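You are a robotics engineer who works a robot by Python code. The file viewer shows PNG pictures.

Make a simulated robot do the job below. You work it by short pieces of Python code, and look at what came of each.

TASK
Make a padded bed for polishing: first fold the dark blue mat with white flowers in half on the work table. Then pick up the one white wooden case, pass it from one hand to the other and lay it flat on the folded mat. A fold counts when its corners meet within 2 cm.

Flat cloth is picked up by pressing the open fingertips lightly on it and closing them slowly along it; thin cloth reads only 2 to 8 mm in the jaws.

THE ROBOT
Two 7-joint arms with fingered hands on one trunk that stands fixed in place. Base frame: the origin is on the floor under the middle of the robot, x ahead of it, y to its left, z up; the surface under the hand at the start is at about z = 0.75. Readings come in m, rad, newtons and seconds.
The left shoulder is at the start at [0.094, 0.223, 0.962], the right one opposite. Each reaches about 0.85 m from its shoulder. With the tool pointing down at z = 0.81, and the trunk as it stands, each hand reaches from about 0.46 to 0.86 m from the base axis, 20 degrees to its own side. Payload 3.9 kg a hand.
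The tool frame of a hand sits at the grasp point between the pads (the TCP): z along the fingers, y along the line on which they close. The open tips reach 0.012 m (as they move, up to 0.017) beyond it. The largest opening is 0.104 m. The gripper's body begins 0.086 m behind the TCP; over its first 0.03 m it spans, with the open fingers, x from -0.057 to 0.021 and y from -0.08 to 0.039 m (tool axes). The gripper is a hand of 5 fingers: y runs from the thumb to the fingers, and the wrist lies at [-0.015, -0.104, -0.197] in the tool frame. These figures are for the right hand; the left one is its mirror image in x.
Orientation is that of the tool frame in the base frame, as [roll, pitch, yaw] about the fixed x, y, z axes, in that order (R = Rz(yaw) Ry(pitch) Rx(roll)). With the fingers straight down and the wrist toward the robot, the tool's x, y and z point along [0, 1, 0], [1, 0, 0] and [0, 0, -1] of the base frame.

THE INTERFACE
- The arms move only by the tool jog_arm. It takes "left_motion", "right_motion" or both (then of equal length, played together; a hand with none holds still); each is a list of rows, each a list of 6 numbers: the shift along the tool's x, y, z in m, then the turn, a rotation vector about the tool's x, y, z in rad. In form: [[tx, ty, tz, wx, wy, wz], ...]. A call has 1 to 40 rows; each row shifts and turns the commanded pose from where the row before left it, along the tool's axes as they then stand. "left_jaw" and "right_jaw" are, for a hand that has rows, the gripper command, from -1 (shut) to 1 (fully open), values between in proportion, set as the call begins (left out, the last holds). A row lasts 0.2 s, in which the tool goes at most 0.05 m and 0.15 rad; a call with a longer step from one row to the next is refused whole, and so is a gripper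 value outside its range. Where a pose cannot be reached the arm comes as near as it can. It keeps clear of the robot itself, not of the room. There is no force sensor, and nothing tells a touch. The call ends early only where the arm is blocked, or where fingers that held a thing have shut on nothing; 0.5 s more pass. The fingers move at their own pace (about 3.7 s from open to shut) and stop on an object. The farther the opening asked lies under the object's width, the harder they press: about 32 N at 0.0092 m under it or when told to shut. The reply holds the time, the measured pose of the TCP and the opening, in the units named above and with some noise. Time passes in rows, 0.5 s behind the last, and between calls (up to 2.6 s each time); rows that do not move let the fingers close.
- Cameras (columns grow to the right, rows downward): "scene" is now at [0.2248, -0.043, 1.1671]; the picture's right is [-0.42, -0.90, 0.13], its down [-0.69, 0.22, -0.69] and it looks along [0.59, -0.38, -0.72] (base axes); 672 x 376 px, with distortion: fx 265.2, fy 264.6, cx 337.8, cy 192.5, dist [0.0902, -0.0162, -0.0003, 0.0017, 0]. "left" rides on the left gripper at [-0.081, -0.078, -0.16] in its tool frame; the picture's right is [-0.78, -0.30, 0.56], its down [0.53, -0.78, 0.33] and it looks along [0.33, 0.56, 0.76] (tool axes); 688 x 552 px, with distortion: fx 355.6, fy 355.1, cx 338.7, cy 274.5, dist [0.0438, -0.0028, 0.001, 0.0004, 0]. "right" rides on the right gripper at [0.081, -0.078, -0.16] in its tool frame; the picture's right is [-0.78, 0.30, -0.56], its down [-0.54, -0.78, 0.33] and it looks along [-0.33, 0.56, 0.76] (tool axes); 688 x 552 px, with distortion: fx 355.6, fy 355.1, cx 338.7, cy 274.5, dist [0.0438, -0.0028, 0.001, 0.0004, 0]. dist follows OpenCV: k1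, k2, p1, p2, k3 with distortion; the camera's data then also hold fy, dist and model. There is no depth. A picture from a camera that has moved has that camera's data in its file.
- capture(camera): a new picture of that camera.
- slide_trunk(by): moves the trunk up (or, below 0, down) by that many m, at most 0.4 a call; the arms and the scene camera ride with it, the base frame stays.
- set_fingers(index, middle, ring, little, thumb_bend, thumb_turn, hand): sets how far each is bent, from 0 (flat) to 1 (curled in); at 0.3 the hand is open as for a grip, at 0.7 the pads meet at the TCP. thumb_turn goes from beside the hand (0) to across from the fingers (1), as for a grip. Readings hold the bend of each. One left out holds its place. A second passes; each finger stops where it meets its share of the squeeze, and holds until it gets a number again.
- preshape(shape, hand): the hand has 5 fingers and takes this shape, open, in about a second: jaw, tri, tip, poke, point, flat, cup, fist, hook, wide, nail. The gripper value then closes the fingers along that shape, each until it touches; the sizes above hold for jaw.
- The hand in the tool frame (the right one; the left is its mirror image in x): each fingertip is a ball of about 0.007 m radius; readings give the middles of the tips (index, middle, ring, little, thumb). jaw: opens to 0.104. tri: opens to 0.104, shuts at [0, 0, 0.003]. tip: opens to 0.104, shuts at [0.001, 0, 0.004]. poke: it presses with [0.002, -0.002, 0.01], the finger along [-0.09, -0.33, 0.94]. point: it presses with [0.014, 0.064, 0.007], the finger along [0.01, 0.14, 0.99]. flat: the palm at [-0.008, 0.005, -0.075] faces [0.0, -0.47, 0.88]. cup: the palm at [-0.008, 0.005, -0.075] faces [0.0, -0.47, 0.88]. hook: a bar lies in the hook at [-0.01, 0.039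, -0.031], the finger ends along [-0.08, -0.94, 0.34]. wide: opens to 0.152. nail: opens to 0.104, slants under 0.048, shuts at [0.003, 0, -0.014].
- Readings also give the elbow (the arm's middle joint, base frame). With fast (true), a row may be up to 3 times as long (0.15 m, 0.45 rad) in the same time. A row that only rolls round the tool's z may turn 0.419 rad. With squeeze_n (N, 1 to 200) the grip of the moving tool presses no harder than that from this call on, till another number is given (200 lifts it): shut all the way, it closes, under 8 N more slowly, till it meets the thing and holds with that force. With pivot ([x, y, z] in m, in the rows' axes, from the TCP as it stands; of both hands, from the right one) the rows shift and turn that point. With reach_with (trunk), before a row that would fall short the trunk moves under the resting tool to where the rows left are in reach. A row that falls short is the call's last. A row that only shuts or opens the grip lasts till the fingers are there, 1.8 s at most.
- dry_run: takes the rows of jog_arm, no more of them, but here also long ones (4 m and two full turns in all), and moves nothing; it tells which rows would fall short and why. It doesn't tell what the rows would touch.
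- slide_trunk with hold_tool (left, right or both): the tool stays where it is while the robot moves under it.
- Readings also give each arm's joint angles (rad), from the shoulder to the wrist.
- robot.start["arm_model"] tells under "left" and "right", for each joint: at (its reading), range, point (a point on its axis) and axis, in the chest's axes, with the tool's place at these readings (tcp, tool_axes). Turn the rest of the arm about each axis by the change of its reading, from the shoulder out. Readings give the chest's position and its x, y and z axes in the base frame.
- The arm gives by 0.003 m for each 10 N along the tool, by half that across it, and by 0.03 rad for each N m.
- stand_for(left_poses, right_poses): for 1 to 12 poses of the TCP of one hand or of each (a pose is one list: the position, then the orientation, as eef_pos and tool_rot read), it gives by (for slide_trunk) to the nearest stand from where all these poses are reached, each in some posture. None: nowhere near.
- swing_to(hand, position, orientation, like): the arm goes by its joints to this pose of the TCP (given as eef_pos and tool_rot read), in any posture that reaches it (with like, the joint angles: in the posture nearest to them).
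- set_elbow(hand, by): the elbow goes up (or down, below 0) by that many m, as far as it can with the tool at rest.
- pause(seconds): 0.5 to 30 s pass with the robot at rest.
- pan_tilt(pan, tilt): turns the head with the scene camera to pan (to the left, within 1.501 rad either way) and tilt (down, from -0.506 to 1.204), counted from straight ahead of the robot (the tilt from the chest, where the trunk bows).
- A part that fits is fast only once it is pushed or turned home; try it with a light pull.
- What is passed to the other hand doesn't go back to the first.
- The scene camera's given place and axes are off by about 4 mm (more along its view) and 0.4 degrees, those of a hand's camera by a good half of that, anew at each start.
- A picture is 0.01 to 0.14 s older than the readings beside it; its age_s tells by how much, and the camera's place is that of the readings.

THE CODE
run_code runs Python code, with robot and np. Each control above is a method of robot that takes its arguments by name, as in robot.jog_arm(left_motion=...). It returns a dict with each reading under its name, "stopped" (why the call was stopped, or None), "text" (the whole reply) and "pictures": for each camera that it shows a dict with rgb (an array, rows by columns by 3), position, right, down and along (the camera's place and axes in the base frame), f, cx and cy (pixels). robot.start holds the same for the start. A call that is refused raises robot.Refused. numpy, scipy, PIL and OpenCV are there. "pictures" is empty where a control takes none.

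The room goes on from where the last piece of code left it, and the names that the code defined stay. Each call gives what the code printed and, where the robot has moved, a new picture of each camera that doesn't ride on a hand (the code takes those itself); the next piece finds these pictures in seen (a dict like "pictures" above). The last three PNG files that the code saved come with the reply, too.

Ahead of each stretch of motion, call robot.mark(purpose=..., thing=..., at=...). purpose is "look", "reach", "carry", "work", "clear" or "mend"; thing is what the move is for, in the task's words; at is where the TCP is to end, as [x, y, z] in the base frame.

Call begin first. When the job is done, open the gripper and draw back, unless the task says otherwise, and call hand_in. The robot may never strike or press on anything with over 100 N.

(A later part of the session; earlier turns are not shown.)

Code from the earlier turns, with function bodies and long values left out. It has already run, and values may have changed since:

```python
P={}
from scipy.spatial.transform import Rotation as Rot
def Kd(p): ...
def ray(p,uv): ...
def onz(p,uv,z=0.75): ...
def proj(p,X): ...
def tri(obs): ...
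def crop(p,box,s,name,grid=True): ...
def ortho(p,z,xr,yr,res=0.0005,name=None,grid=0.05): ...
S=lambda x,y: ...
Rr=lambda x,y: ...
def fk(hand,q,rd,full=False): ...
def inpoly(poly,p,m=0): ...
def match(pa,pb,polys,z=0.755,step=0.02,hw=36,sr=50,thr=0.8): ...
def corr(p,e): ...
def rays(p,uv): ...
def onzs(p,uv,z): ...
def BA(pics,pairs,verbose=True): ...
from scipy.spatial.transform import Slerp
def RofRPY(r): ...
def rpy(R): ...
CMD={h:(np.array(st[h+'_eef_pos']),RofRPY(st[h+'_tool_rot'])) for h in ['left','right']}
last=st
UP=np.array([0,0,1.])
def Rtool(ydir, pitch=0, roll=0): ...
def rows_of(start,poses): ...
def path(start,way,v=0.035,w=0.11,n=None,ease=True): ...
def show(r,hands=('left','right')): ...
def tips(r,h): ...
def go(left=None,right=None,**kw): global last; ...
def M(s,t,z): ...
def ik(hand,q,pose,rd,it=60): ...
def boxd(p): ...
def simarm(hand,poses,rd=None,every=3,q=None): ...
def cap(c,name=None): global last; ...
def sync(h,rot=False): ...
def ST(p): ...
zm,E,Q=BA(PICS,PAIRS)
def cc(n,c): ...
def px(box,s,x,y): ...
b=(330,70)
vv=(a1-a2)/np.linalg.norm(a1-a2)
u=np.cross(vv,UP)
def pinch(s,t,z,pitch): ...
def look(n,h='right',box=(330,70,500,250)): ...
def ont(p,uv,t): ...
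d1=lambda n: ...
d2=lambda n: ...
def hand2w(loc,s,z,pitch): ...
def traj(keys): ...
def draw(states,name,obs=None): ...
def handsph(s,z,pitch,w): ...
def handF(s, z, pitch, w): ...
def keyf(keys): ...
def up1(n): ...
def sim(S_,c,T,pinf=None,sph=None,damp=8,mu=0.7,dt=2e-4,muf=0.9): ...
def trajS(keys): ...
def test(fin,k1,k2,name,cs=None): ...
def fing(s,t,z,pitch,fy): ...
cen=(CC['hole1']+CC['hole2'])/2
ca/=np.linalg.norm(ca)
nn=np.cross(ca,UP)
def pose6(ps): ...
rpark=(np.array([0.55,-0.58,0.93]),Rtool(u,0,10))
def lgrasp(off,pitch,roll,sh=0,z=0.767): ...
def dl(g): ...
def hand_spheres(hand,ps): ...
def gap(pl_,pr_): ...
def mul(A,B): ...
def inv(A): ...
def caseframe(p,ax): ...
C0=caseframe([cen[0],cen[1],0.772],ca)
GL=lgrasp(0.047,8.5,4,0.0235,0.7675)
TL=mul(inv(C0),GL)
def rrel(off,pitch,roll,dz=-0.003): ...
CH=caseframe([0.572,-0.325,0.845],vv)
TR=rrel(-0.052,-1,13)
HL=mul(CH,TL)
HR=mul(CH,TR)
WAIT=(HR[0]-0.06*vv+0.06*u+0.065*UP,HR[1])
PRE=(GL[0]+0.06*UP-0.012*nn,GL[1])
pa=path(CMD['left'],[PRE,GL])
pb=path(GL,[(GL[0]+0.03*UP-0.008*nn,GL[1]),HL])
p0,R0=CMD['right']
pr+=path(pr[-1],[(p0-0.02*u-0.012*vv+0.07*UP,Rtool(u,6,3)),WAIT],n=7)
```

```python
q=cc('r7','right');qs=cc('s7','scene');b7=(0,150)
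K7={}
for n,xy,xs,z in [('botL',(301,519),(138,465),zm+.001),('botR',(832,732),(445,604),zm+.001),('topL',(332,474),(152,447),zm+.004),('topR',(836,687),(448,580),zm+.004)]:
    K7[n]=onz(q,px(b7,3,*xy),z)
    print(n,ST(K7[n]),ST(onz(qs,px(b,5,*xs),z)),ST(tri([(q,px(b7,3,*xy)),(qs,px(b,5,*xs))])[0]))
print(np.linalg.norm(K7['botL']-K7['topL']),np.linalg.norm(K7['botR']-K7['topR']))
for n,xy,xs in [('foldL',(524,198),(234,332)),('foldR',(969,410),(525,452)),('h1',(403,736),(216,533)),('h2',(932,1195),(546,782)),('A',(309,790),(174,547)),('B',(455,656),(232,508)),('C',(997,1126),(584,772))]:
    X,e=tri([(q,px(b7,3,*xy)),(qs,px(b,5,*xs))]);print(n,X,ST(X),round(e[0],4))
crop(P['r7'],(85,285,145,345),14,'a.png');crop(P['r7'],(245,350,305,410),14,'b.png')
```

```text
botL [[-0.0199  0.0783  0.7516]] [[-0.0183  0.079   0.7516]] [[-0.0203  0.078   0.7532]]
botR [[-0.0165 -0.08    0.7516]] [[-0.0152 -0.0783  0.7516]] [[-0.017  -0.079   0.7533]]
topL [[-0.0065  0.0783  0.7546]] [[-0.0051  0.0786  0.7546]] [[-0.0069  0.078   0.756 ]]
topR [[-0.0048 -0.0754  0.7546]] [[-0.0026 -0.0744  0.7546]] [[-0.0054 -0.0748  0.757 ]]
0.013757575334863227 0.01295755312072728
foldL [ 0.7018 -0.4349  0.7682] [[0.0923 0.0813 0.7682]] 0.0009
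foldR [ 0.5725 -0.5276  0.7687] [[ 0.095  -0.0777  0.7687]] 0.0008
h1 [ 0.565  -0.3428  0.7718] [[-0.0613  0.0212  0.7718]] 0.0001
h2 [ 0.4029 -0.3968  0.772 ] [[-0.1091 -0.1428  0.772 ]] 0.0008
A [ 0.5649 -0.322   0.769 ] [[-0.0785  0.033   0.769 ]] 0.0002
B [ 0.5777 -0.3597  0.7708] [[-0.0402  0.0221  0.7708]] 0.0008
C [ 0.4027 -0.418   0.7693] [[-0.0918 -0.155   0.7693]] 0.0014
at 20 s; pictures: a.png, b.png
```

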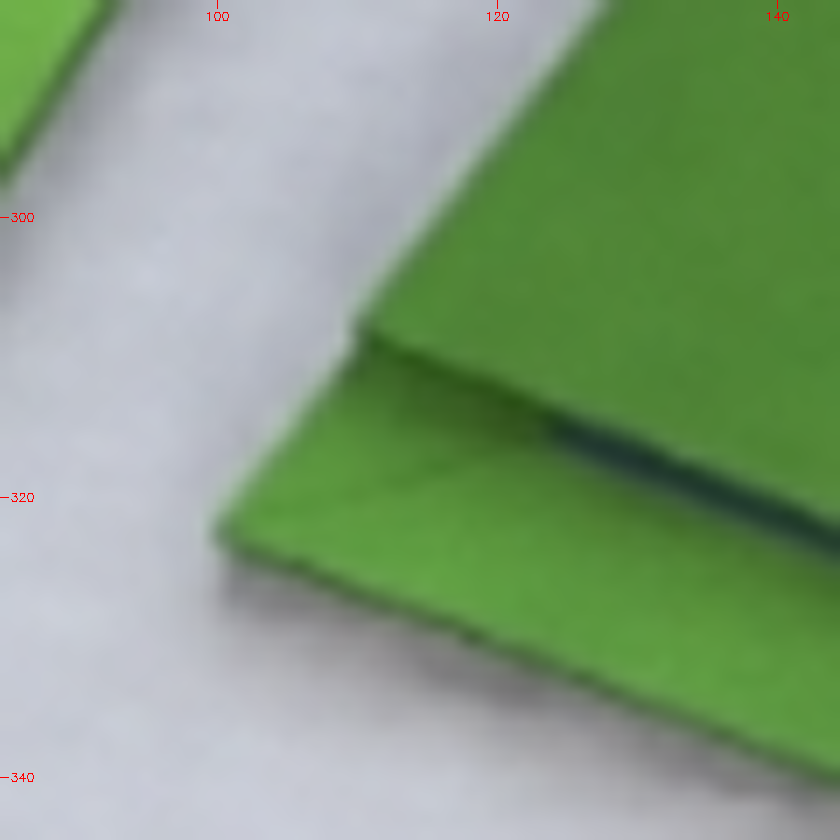

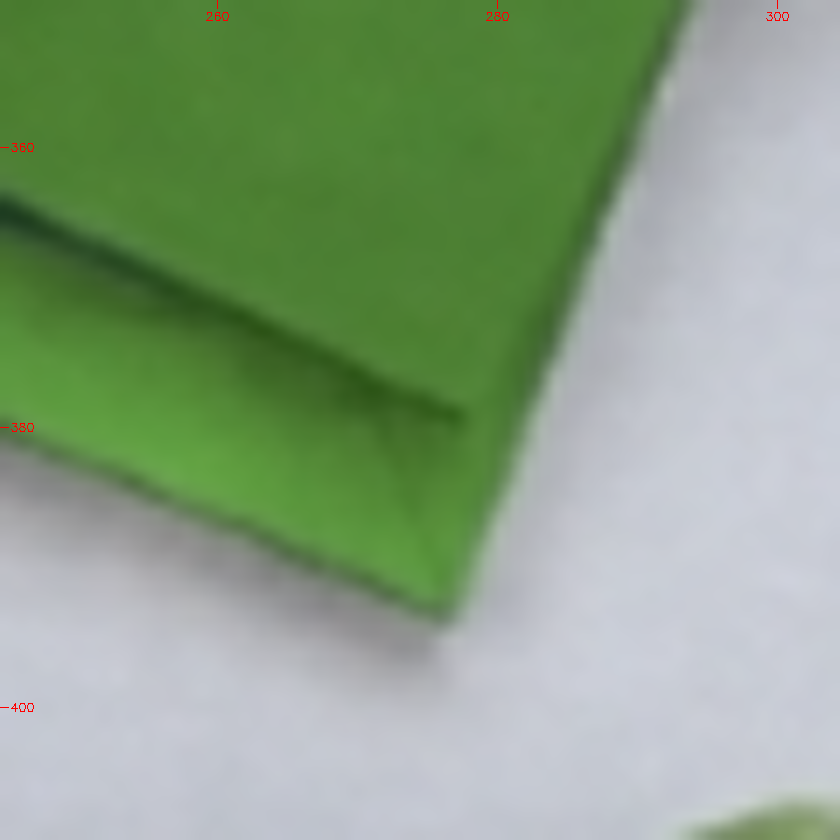

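```python
cen=np.array([0.4845,-0.370,0.771])
C0=caseframe([cen[0],cen[1],0.771],ca)
GL=lgrasp(0.046,8.5,4,0.0235,0.7675)
PRE=(GL[0]+0.045*UP-0.008*nn,GL[1])
sync('left')
pa=path(CMD['left'],[(np.array([0.512,-0.25,0.89]),Rtool([0.58,-0.81],6,-3)),PRE],v=0.036,w=0.115)
print(len(pa),np.abs(np.array(rows_of(CMD['left'],pa))).max(0))
print(robot.dry_run(left_motion=rows_of(CMD['left'],pa+path(PRE,[GL],n=4)))['text'])
simarm('left',pa+path(PRE,[GL],n=4))
print(min(gap(k,CMD['right']) for k in pa+[GL]))
```

```text
15 [0.0154 0.0149 0.0225 0.0084 0.0141 0.1086]
every row is in reach
left fingertips at the last pose, as now bent (base frame): [[0.531, -0.389, 0.772], [0.548, -0.385, 0.77], [0.564, -0.38, 0.773], [0.578, -0.37, 0.79], [0.501, -0.278, 0.755]]
0 [ 0.498 -0.097  0.951] e0.000 [ 2.01 -0.03 -1.12  1.63  1.05 -1.97  1.38] elb [0.418 0.197 1.018] wr [ 0.394 -0.076  1.148] box 0.540
3 [ 0.501 -0.132  0.945] e0.000 [ 1.98 -0.05 -1.12  1.6   1.03 -1.8   1.19] elb [0.419 0.191 1.008] wr [ 0.402 -0.082  1.139] box 0.533
6 [ 0.506 -0.184  0.925] e0.000 [ 1.92 -0.09 -1.13  1.52  1.03 -1.56  0.92] elb [0.419 0.175 0.987] wr [ 0.423 -0.099  1.114] box 0.515
9 [ 0.511 -0.243  0.894] e0.000 [ 1.84 -0.18 -1.15  1.34  1.08 -1.31  0.56] elb [0.414 0.146 0.961] wr [ 0.456 -0.13   1.079] box 0.487
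12 [ 0.516 -0.299  0.842] e0.000 [ 1.74 -0.31 -1.17  1.09  1.17 -1.12  0.2 ] elb [0.4   0.106 0.932] wr [ 0.488 -0.169  1.022] box 0.455
15 [ 0.519 -0.327  0.8  ] e0.000 [ 1.68 -0.4  -1.19  0.91  1.23 -1.02 -0.02] elb [0.386 0.079 0.915] wr [ 0.504 -0.193  0.978] box 0.439
18 [ 0.521 -0.333  0.764] e0.000 [ 1.69 -0.4  -1.35  0.86  1.35 -0.89 -0.04] elb [0.385 0.078 0.916] wr [ 0.506 -0.199  0.942] box 0.434
(0.047, (6, 0))
at 20 s; pictures: scene
```

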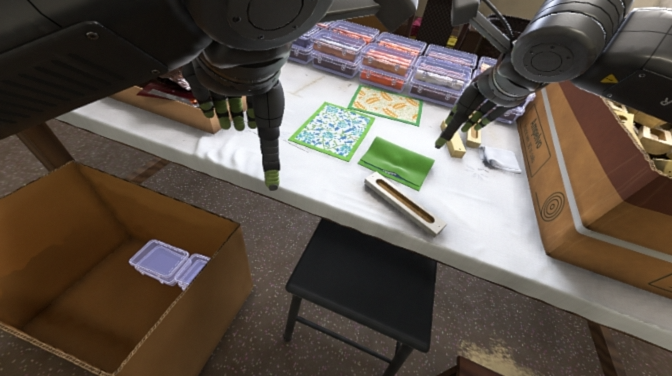

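```python
robot.mark(purpose='reach',thing='white wooden case',at=[float(x) for x in GL[0]])
r=go(left=pa,squeeze_n=14)
r=robot.set_fingers(hand='left',thumb_bend=0.635,thumb_turn=1.0);last=r;show(r,['left'])
def inC(C,p): return (np.atleast_2d(p)-C[0])@C[1]
print(inC(C0,tips(r,'left')))
P['l8']=cap('left','l.png');P['r8']=cap('right','r.png')
```

```text
t 23.7 stopped None
left [ 0.5158 -0.325   0.8116] err [-0.0025  0.0008  0.0026] rot err [ 0.0001 -0.0032  0.0028] w 0.1037 elbow [0.3995, 0.1001, 0.967] q [1.887, -0.332, -1.48, 0.963, 1.559, -0.85, 0.056]
  tips [[-0.0056, 0.0578, 0.0032], [0.0109, 0.0592, 0.0043], [0.0289, 0.06, 0.0004], [0.0429, 0.0572, -0.0189], [0.0003, -0.0591, 0.0015]] bend [0.3, 0.3, 0.3, 0.3, 0.3, 0.97]
t 24.9 stopped None
left [ 0.516  -0.3251  0.8121] err [-0.0023  0.0007  0.0031] rot err [-0.0002 -0.0022  0.0038] w 0.0628 elbow [0.3969, 0.0965, 0.9699] q [1.887, -0.332, -1.478, 0.962, 1.56, -0.852, 0.056]
  tips [[-0.0056, 0.0578, 0.0032], [0.0109, 0.0592, 0.0043], [0.0289, 0.06, 0.0004], [0.0429, 0.0572, -0.0189], [-0.0003, -0.0197, 0.0031]] bend [0.3, 0.3, 0.3, 0.3, 0.62, 1.0]
[[ 0.0385 -0.025   0.0469]
 [ 0.0549 -0.0266  0.0449]
 [ 0.0731 -0.0269  0.0477]
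 [ 0.0883 -0.0214  0.0654]
 [ 0.0435  0.0517  0.0351]]
at 25 s; pictures: scene, l.png, r.png
```

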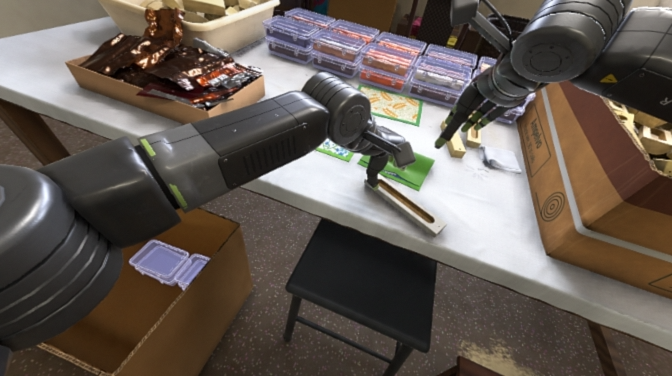

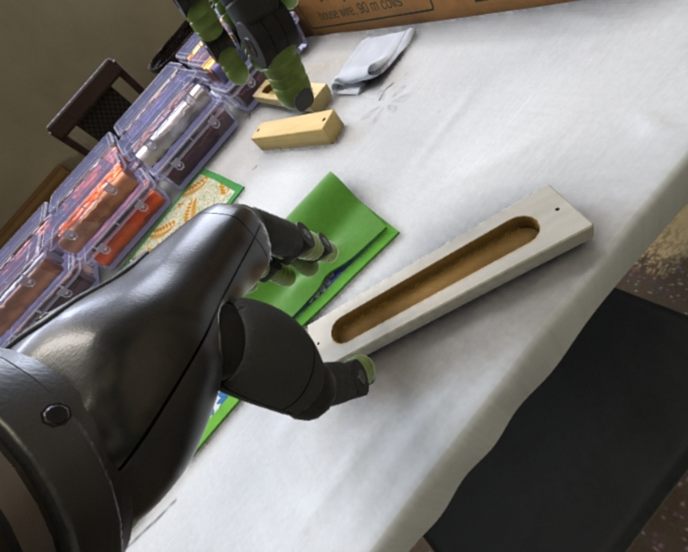

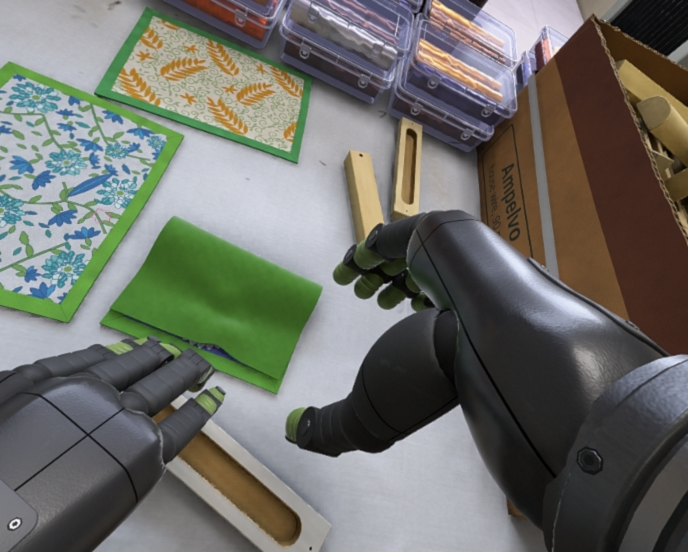

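```python
crop(P['l8'],(280,160,620,420),4,'a.png');crop(P['l8'],(510,170,610,270),10,'b.png')
def darkspot(p,uv,r=5):
    g=p['rgb'].astype(float).mean(2);x,y=int(round(uv[0])),int(round(uv[1]))
    w=g[y-r:y+r+1,x-r:x+r+1];i,j=np.unravel_index(w.argmin(),w.shape);x+=j-r;y+=i-r
    w=g[y-3:y+4,x-3:x+4];w=np.maximum(0,np.percentile(w,60)-w-8);yy,xx=np.mgrid[:w.shape[0],:w.shape[1]]
    return np.array([x-3+(w*xx).sum()/w.sum(),y-3+(w*yy).sum()/w.sum()])
ql=cc('l8','left')
for k,uv,o in [('hole1',(319,343),(134,395)),('hole2',(556,209),(310,548))]:
    d=darkspot(P['l8'],uv,3);print(d,inC(C0,onz(ql,d,0.771)),inC(C0,tri([(ql,d),(cc('r7','right'),darkspot(P['r7'],o,2))])[0]))
print(proj(ql,tips(last,'left')))
```

```text
[316.8799 343.9787] [[ 0.0856 -0.0005  0.    ]] [[0.0847 0.0003 0.0012]]
[556.8722 208.7543] [[-0.0869 -0.0007  0.    ]] [[-0.0867 -0.      0.001 ]]
[[326.1038 252.6815]
 [307.2256 265.6461]
 [283.0102 277.3291]
 [247.1019 282.6992]
 [359.5173 369.728 ]]
at 25 s; pictures: a.png, b.png
```

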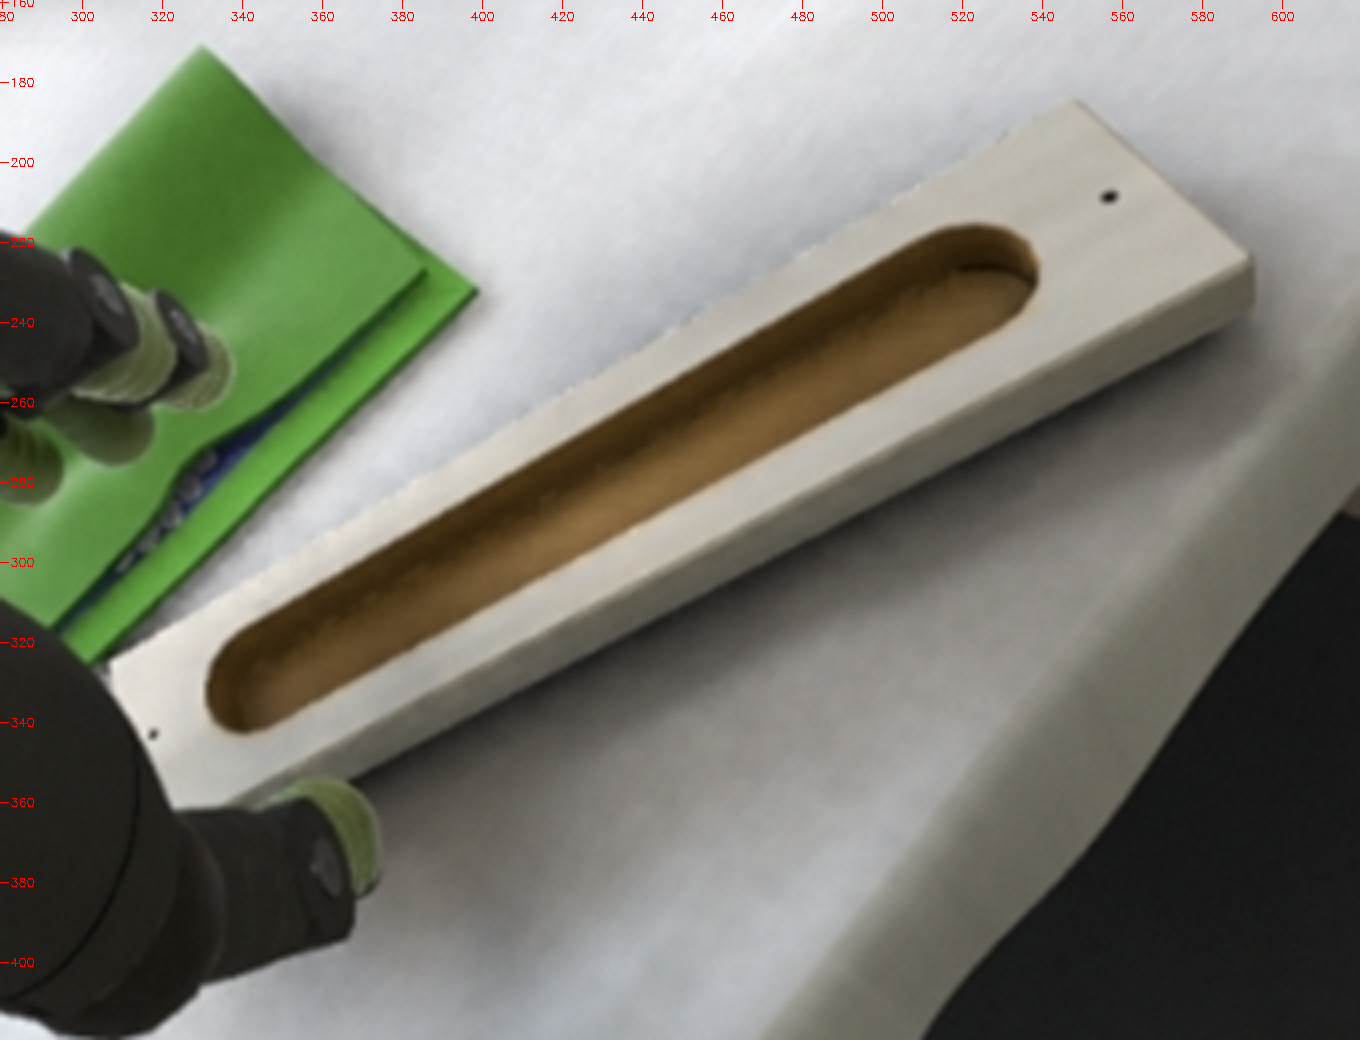

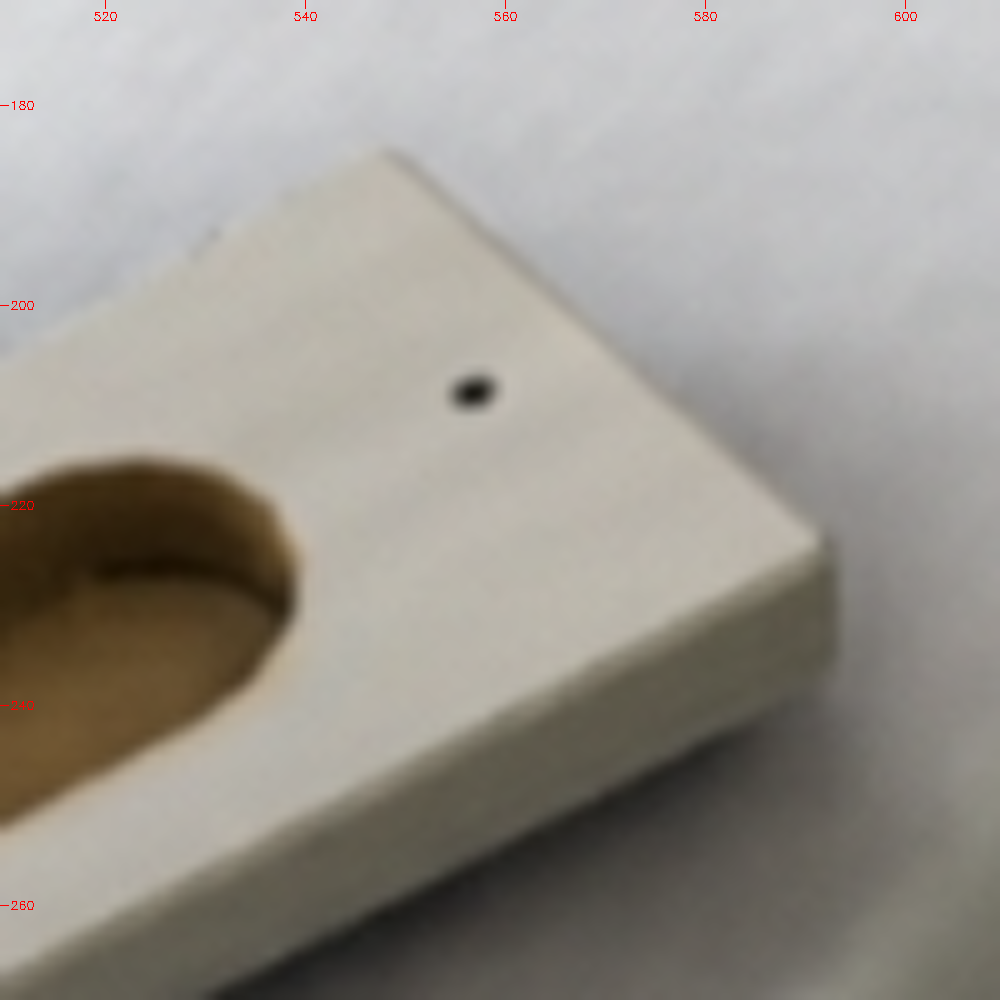

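```python
def onY(C,p,uv,y):
    o,v=ray(p,uv);o=inC(C,o)[0];v=v@C[1];return o+v*(y-o[1])/v[1],v
for xy in [(500,712),(500,735),(520,830),(826,540),(836,670)]:
    print(xy,*onY(C0,ql,px((510,170),10,*xy),0.0205))
print(inC(C0,onz(ql,px((510,170),10,390,148),0.772)),inC(C0,onz(ql,px((510,170),10,826,540),0.772)))
# end face outline from the right camera
q6=cc('r6','right')
for xy in [(530,105),(490,115),(440,145),(380,210),(300,310),(230,410),(180,490)]:
    o,v=ray(q6,px((150,440),5,*xy));o=inC(C0,o)[0];v=v@C0[1];print(o+v*(0.0912-o[0])/v[0])
for pt,sh,z in [(8.5,0.0225,0.7675),(8,0.023,0.7675),(7.5,0.0235,0.7675)]:
    g=lgrasp(0.046,pt,3.5,sh,z)
    print(inC(C0,g[0]+np.array(last['left_fingertips'])@g[1].T),robot.dry_run(left_motion=rows_of((np.array(last['left_eef_pos']),CMD['left'][1]),path(CMD['left'],[g],n=4)))['text'][:100])
```

```text
(500, 712) [-0.0755  0.0205  0.0032] [-0.2197 -0.5086 -0.8325]
(500, 735) [-0.0753  0.0205  0.0012] [-0.2171 -0.5049 -0.8355]
(520, 830) [-0.0752  0.0205 -0.0087] [-0.2092 -0.4873 -0.8478]
(826, 540) [-0.0921  0.0205  0.0033] [-0.2873 -0.4995 -0.8173]
(836, 670) [-0.0919  0.0205 -0.0089] [-0.2748 -0.4788 -0.8338]
[[-0.093  -0.0185  0.001 ]] [[-0.0929  0.0191  0.001 ]]
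[ 0.0912 -0.0216 -0.0056]
[ 0.0912 -0.0215 -0.0132]
[ 0.0912 -0.0195 -0.0205]
[ 0.0912 -0.014  -0.0246]
[ 0.0912 -0.0057 -0.0278]
[ 0.0912  0.0021 -0.0283]
[ 0.0912  0.0078 -0.0274]
[[ 0.0402 -0.0353 -0.0011]
 [ 0.0566 -0.037  -0.003 ]
 [ 0.0748 -0.0374 -0.0001]
 [ 0.09   -0.0319  0.0177]
 [ 0.0455  0.0413 -0.0128]] every row is in reach
left fingertips at the last pose, as now bent (base frame): [[0.534, -0.391, 0
[[ 0.0402 -0.0349 -0.0015]
 [ 0.0566 -0.0365 -0.0034]
 [ 0.0748 -0.0369 -0.0005]
 [ 0.09   -0.0316  0.0173]
 [ 0.0455  0.0419 -0.0125]] every row is in reach
left fingertips at the last pose, as now bent (base frame): [[0.534, -0.39, 0.
[[ 0.0402 -0.0344 -0.0019]
 [ 0.0566 -0.036  -0.0038]
 [ 0.0748 -0.0365 -0.0009]
 [ 0.09   -0.0313  0.017 ]
 [ 0.0455  0.0424 -0.0122]] every row is in reach
left fingertips at the last pose, as now bent (base frame): [[0.534, -0.39, 0.
at 25 s; pictures: scene
```

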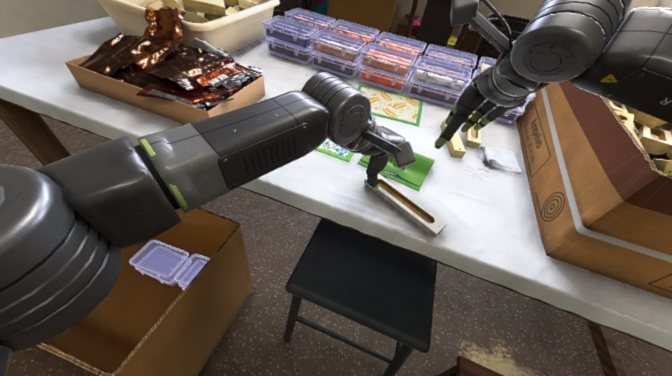

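```python
GL=lgrasp(0.046,7.5,3.5,0.0232,0.7675)
sync('left');p0,R0=CMD['left'];sl=Slerp([0,1],Rot.from_matrix([R0,GL[1]]))
pl=[(p0+(GL[0]-p0)*np.array([g,g,f]),sl(g).as_matrix()) for f,g in [(0.2,0.45),(0.47,0.85),(0.72,1),(0.9,1),(1,1)]]
t=robot.dry_run(left_motion=rows_of(CMD['left'],pl))['text'];print(t[:200])
if t.startswith('every'):
    r=go(left=pl);print(inC(C0,tips(r,'left')))
    P['l9']=cap('left');P['r9']=cap('right');crop(P['l9'],(220,140,640,460),3,'a.png');crop(P['r9'],(60,280,360,552),3,'b.png')
```

```text
every row is in reach
left fingertips at the last pose, as now bent (base frame): [[0.534, -0.39, 0.768], [0.55, -0.386, 0.766], [0.567, -0.381, 0.769], [0.58, -0.371, 0.787], [0.516, -0.316, 0.758]]
t 26.3 stopped None
left [ 0.5218 -0.3336  0.7644] err [ 0.0009  0.     -0.0001] rot err [ 0.0004  0.0006 -0.0007] w 0.0609 elbow [0.3873, 0.0797, 0.9454] q [1.815, -0.391, -1.532, 0.857, 1.562, -0.803, -0.014]
  tips [[-0.0056, 0.0578, 0.0032], [0.0109, 0.0592, 0.0043], [0.0289, 0.06, 0.0004], [0.0429, 0.0572, -0.0189], [-0.0002, -0.0174, 0.0026]] bend [0.3, 0.3, 0.3, 0.3, 0.63, 1.0]
[[ 0.0411 -0.0349 -0.0019]
 [ 0.0575 -0.0366 -0.0038]
 [ 0.0757 -0.037  -0.001 ]
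 [ 0.0908 -0.0319  0.0169]
 [ 0.0465  0.0397 -0.0114]]
at 26 s; pictures: scene, a.png, b.png
```

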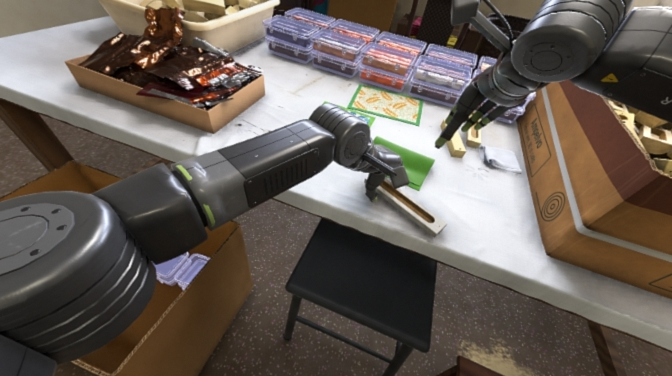

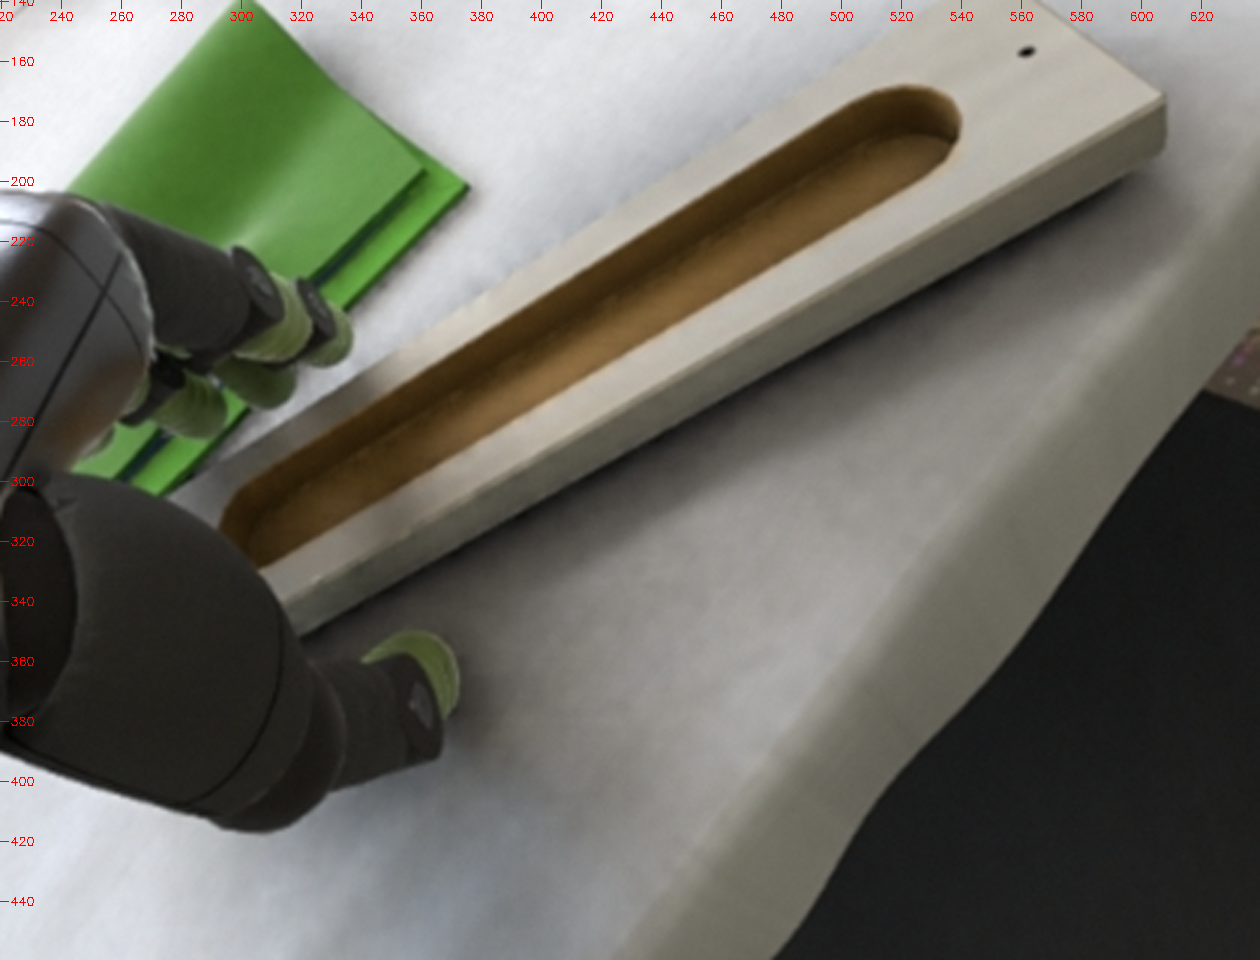

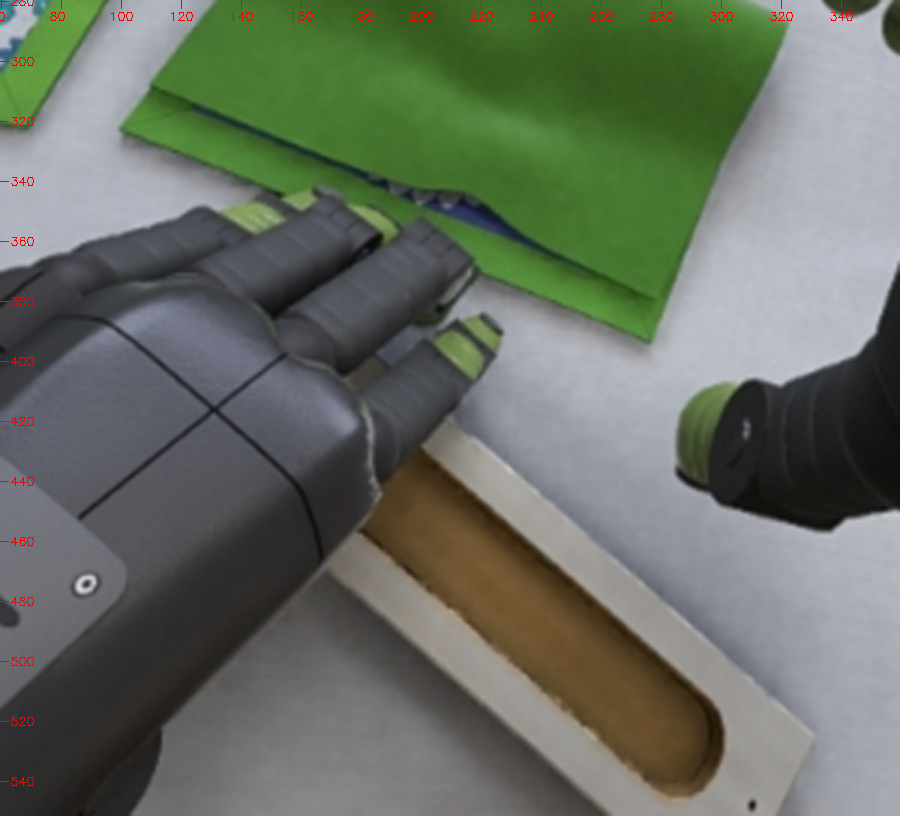

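```python
r=robot.set_fingers(hand='left',index=0.46,middle=0.43,ring=0.39,thumb_bend=0.85);last=r;show(r,['left']);print(r['text'][:600])
print(inC(C0,tips(r,'left')))
P['l10']=cap('left');P['r10']=cap('right');crop(P['l10'],(220,120,640,440),3,'a.png');crop(P['r10'],(60,280,360,552),3,'b.png')
```

```text
t 27.6 stopped None
left [ 0.5225 -0.3353  0.7642] err [ 0.0016 -0.0017 -0.0003] rot err [ 0.0004  0.0006 -0.0007] w 0.0377 elbow [0.3873, 0.0797, 0.9454] q [1.815, -0.391, -1.534, 0.857, 1.56, -0.801, -0.012]
  tips [[-0.0052, 0.0568, 0.0027], [0.0126, 0.0524, 0.0049], [0.029, 0.051, 0.0007], [0.0429, 0.0572, -0.0189], [-0.0044, 0.0049, -0.0027]] bend [0.32, 0.35, 0.37, 0.3, 0.77, 1.0]
time: 27.6
left_eef_pos: [0.5225, -0.3353, 0.7642]
left_tool_rot: [3.011, 0.061, 0.313]
left_width: 0.0377
left_shape: fingers
left_bend: [0.32, 0.35, 0.37, 0.3, 0.77, 1.0]
left_fingertips: [[-0.0052, 0.0568, 0.0027], [0.0126, 0.0524, 0.0049], [0.029, 0.051, 0.0007], [0.0429, 0.0572, -0.0189], [-0.0044, 0.0049, -0.0027]]
left_joint angles: [1.815, -0.391, -1.534, 0.857, 1.56, -0.801, -0.012]
left_elbow: [0.3873, 0.0797, 0.9454]
right_eef_pos: [0.514, -0.4354, 0.9082]
right_tool_rot: [-3.122, -0.226, 0.605]
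right_width: 0.0737
right_shape: jaw
right_bend: [0.41, 0.41, 0.41, 0.41, 0.42, 0.99]
ri
[[ 0.0416 -0.0357 -0.0018]
 [ 0.0593 -0.0318 -0.0056]
 [ 0.0759 -0.03   -0.0026]
 [ 0.091  -0.0337  0.0167]
 [ 0.0428  0.0164 -0.0032]]
at 28 s; pictures: scene, a.png, b.png
```

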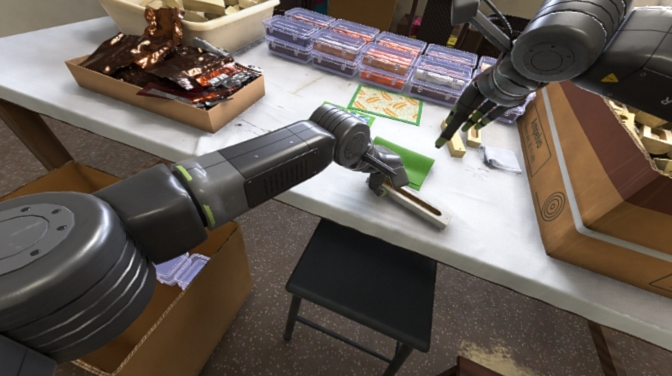

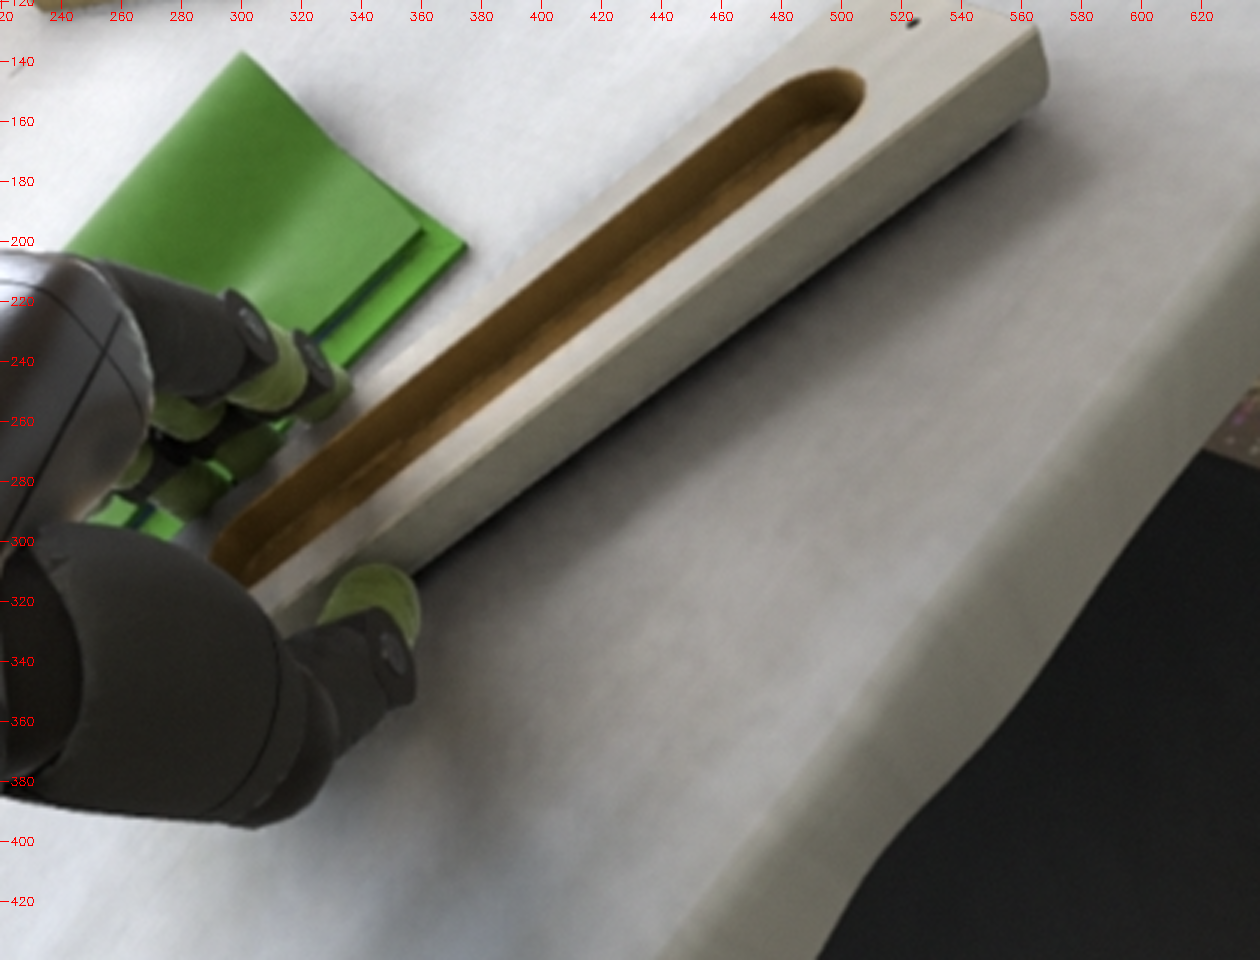

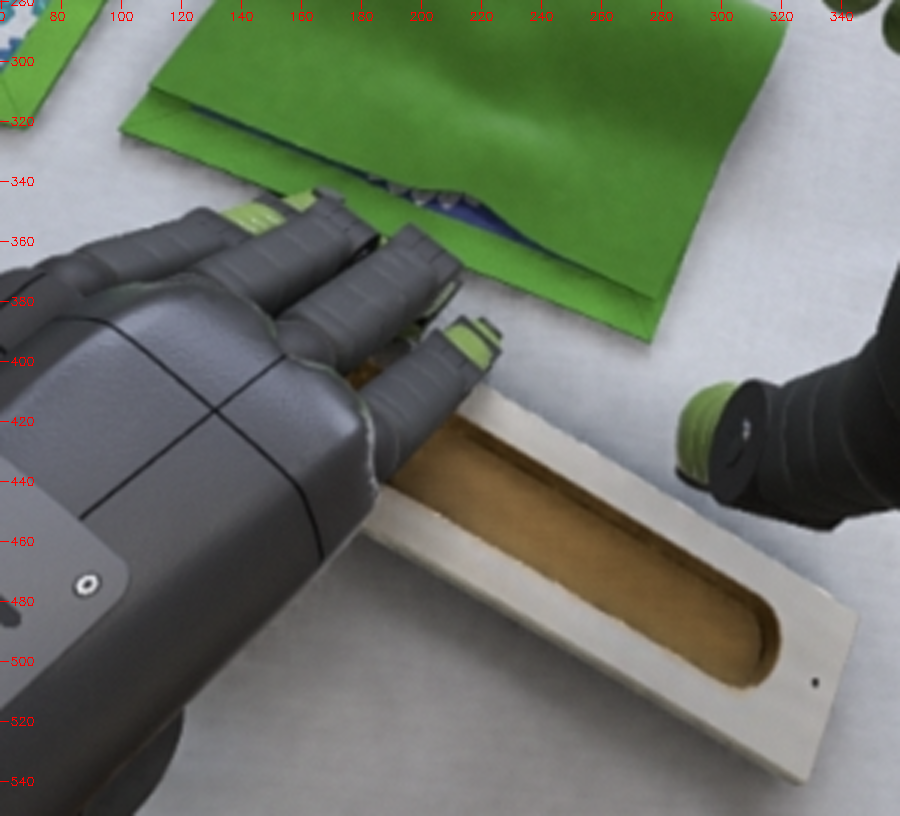

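```python
C0=caseframe([cen[0],cen[1],0.772],ca)
q7=cc('r7','right')
for n,xy in [('h1',(403,736)),('h2',(932,1195)),('A',(309,790)),('B',(455,656)),('C',(997,1126)),('g+',(443,765)),('g-',(893,1168)),('gs',(600,834)),('gs',(800,1005)),('gs',(520,912)),('gs',(760,1115))]:
    print(n,inC(C0,onz(q7,px(b7,3,*xy),0.772)))
crop(P['l10'],(270,100,590,360),4,'a.png');crop(P['r10'],(160,380,360,552),6,'b.png')
P['s10']=cap('scene');crop(P['s10'],(355,160,465,245),10,'c.png')
```

```text
h1 [[0.0848 0.0003 0.    ]]
h2 [[-0.0866 -0.      0.    ]]
A [[0.0907 0.02   0.    ]]
B [[ 0.0908 -0.0198  0.    ]]
C [[-0.093 -0.02   0.   ]]
g+ [[ 0.0728 -0.0004  0.    ]]
g- [[-0.075   0.0012  0.    ]]
gs [[ 0.0324 -0.0108  0.    ]]
gs [[-0.0339 -0.0113  0.    ]]
gs [[0.0346 0.0118 0.    ]]
gs [[-0.0407  0.0108  0.    ]]
at 28 s; pictures: a.png, b.png, c.png
```

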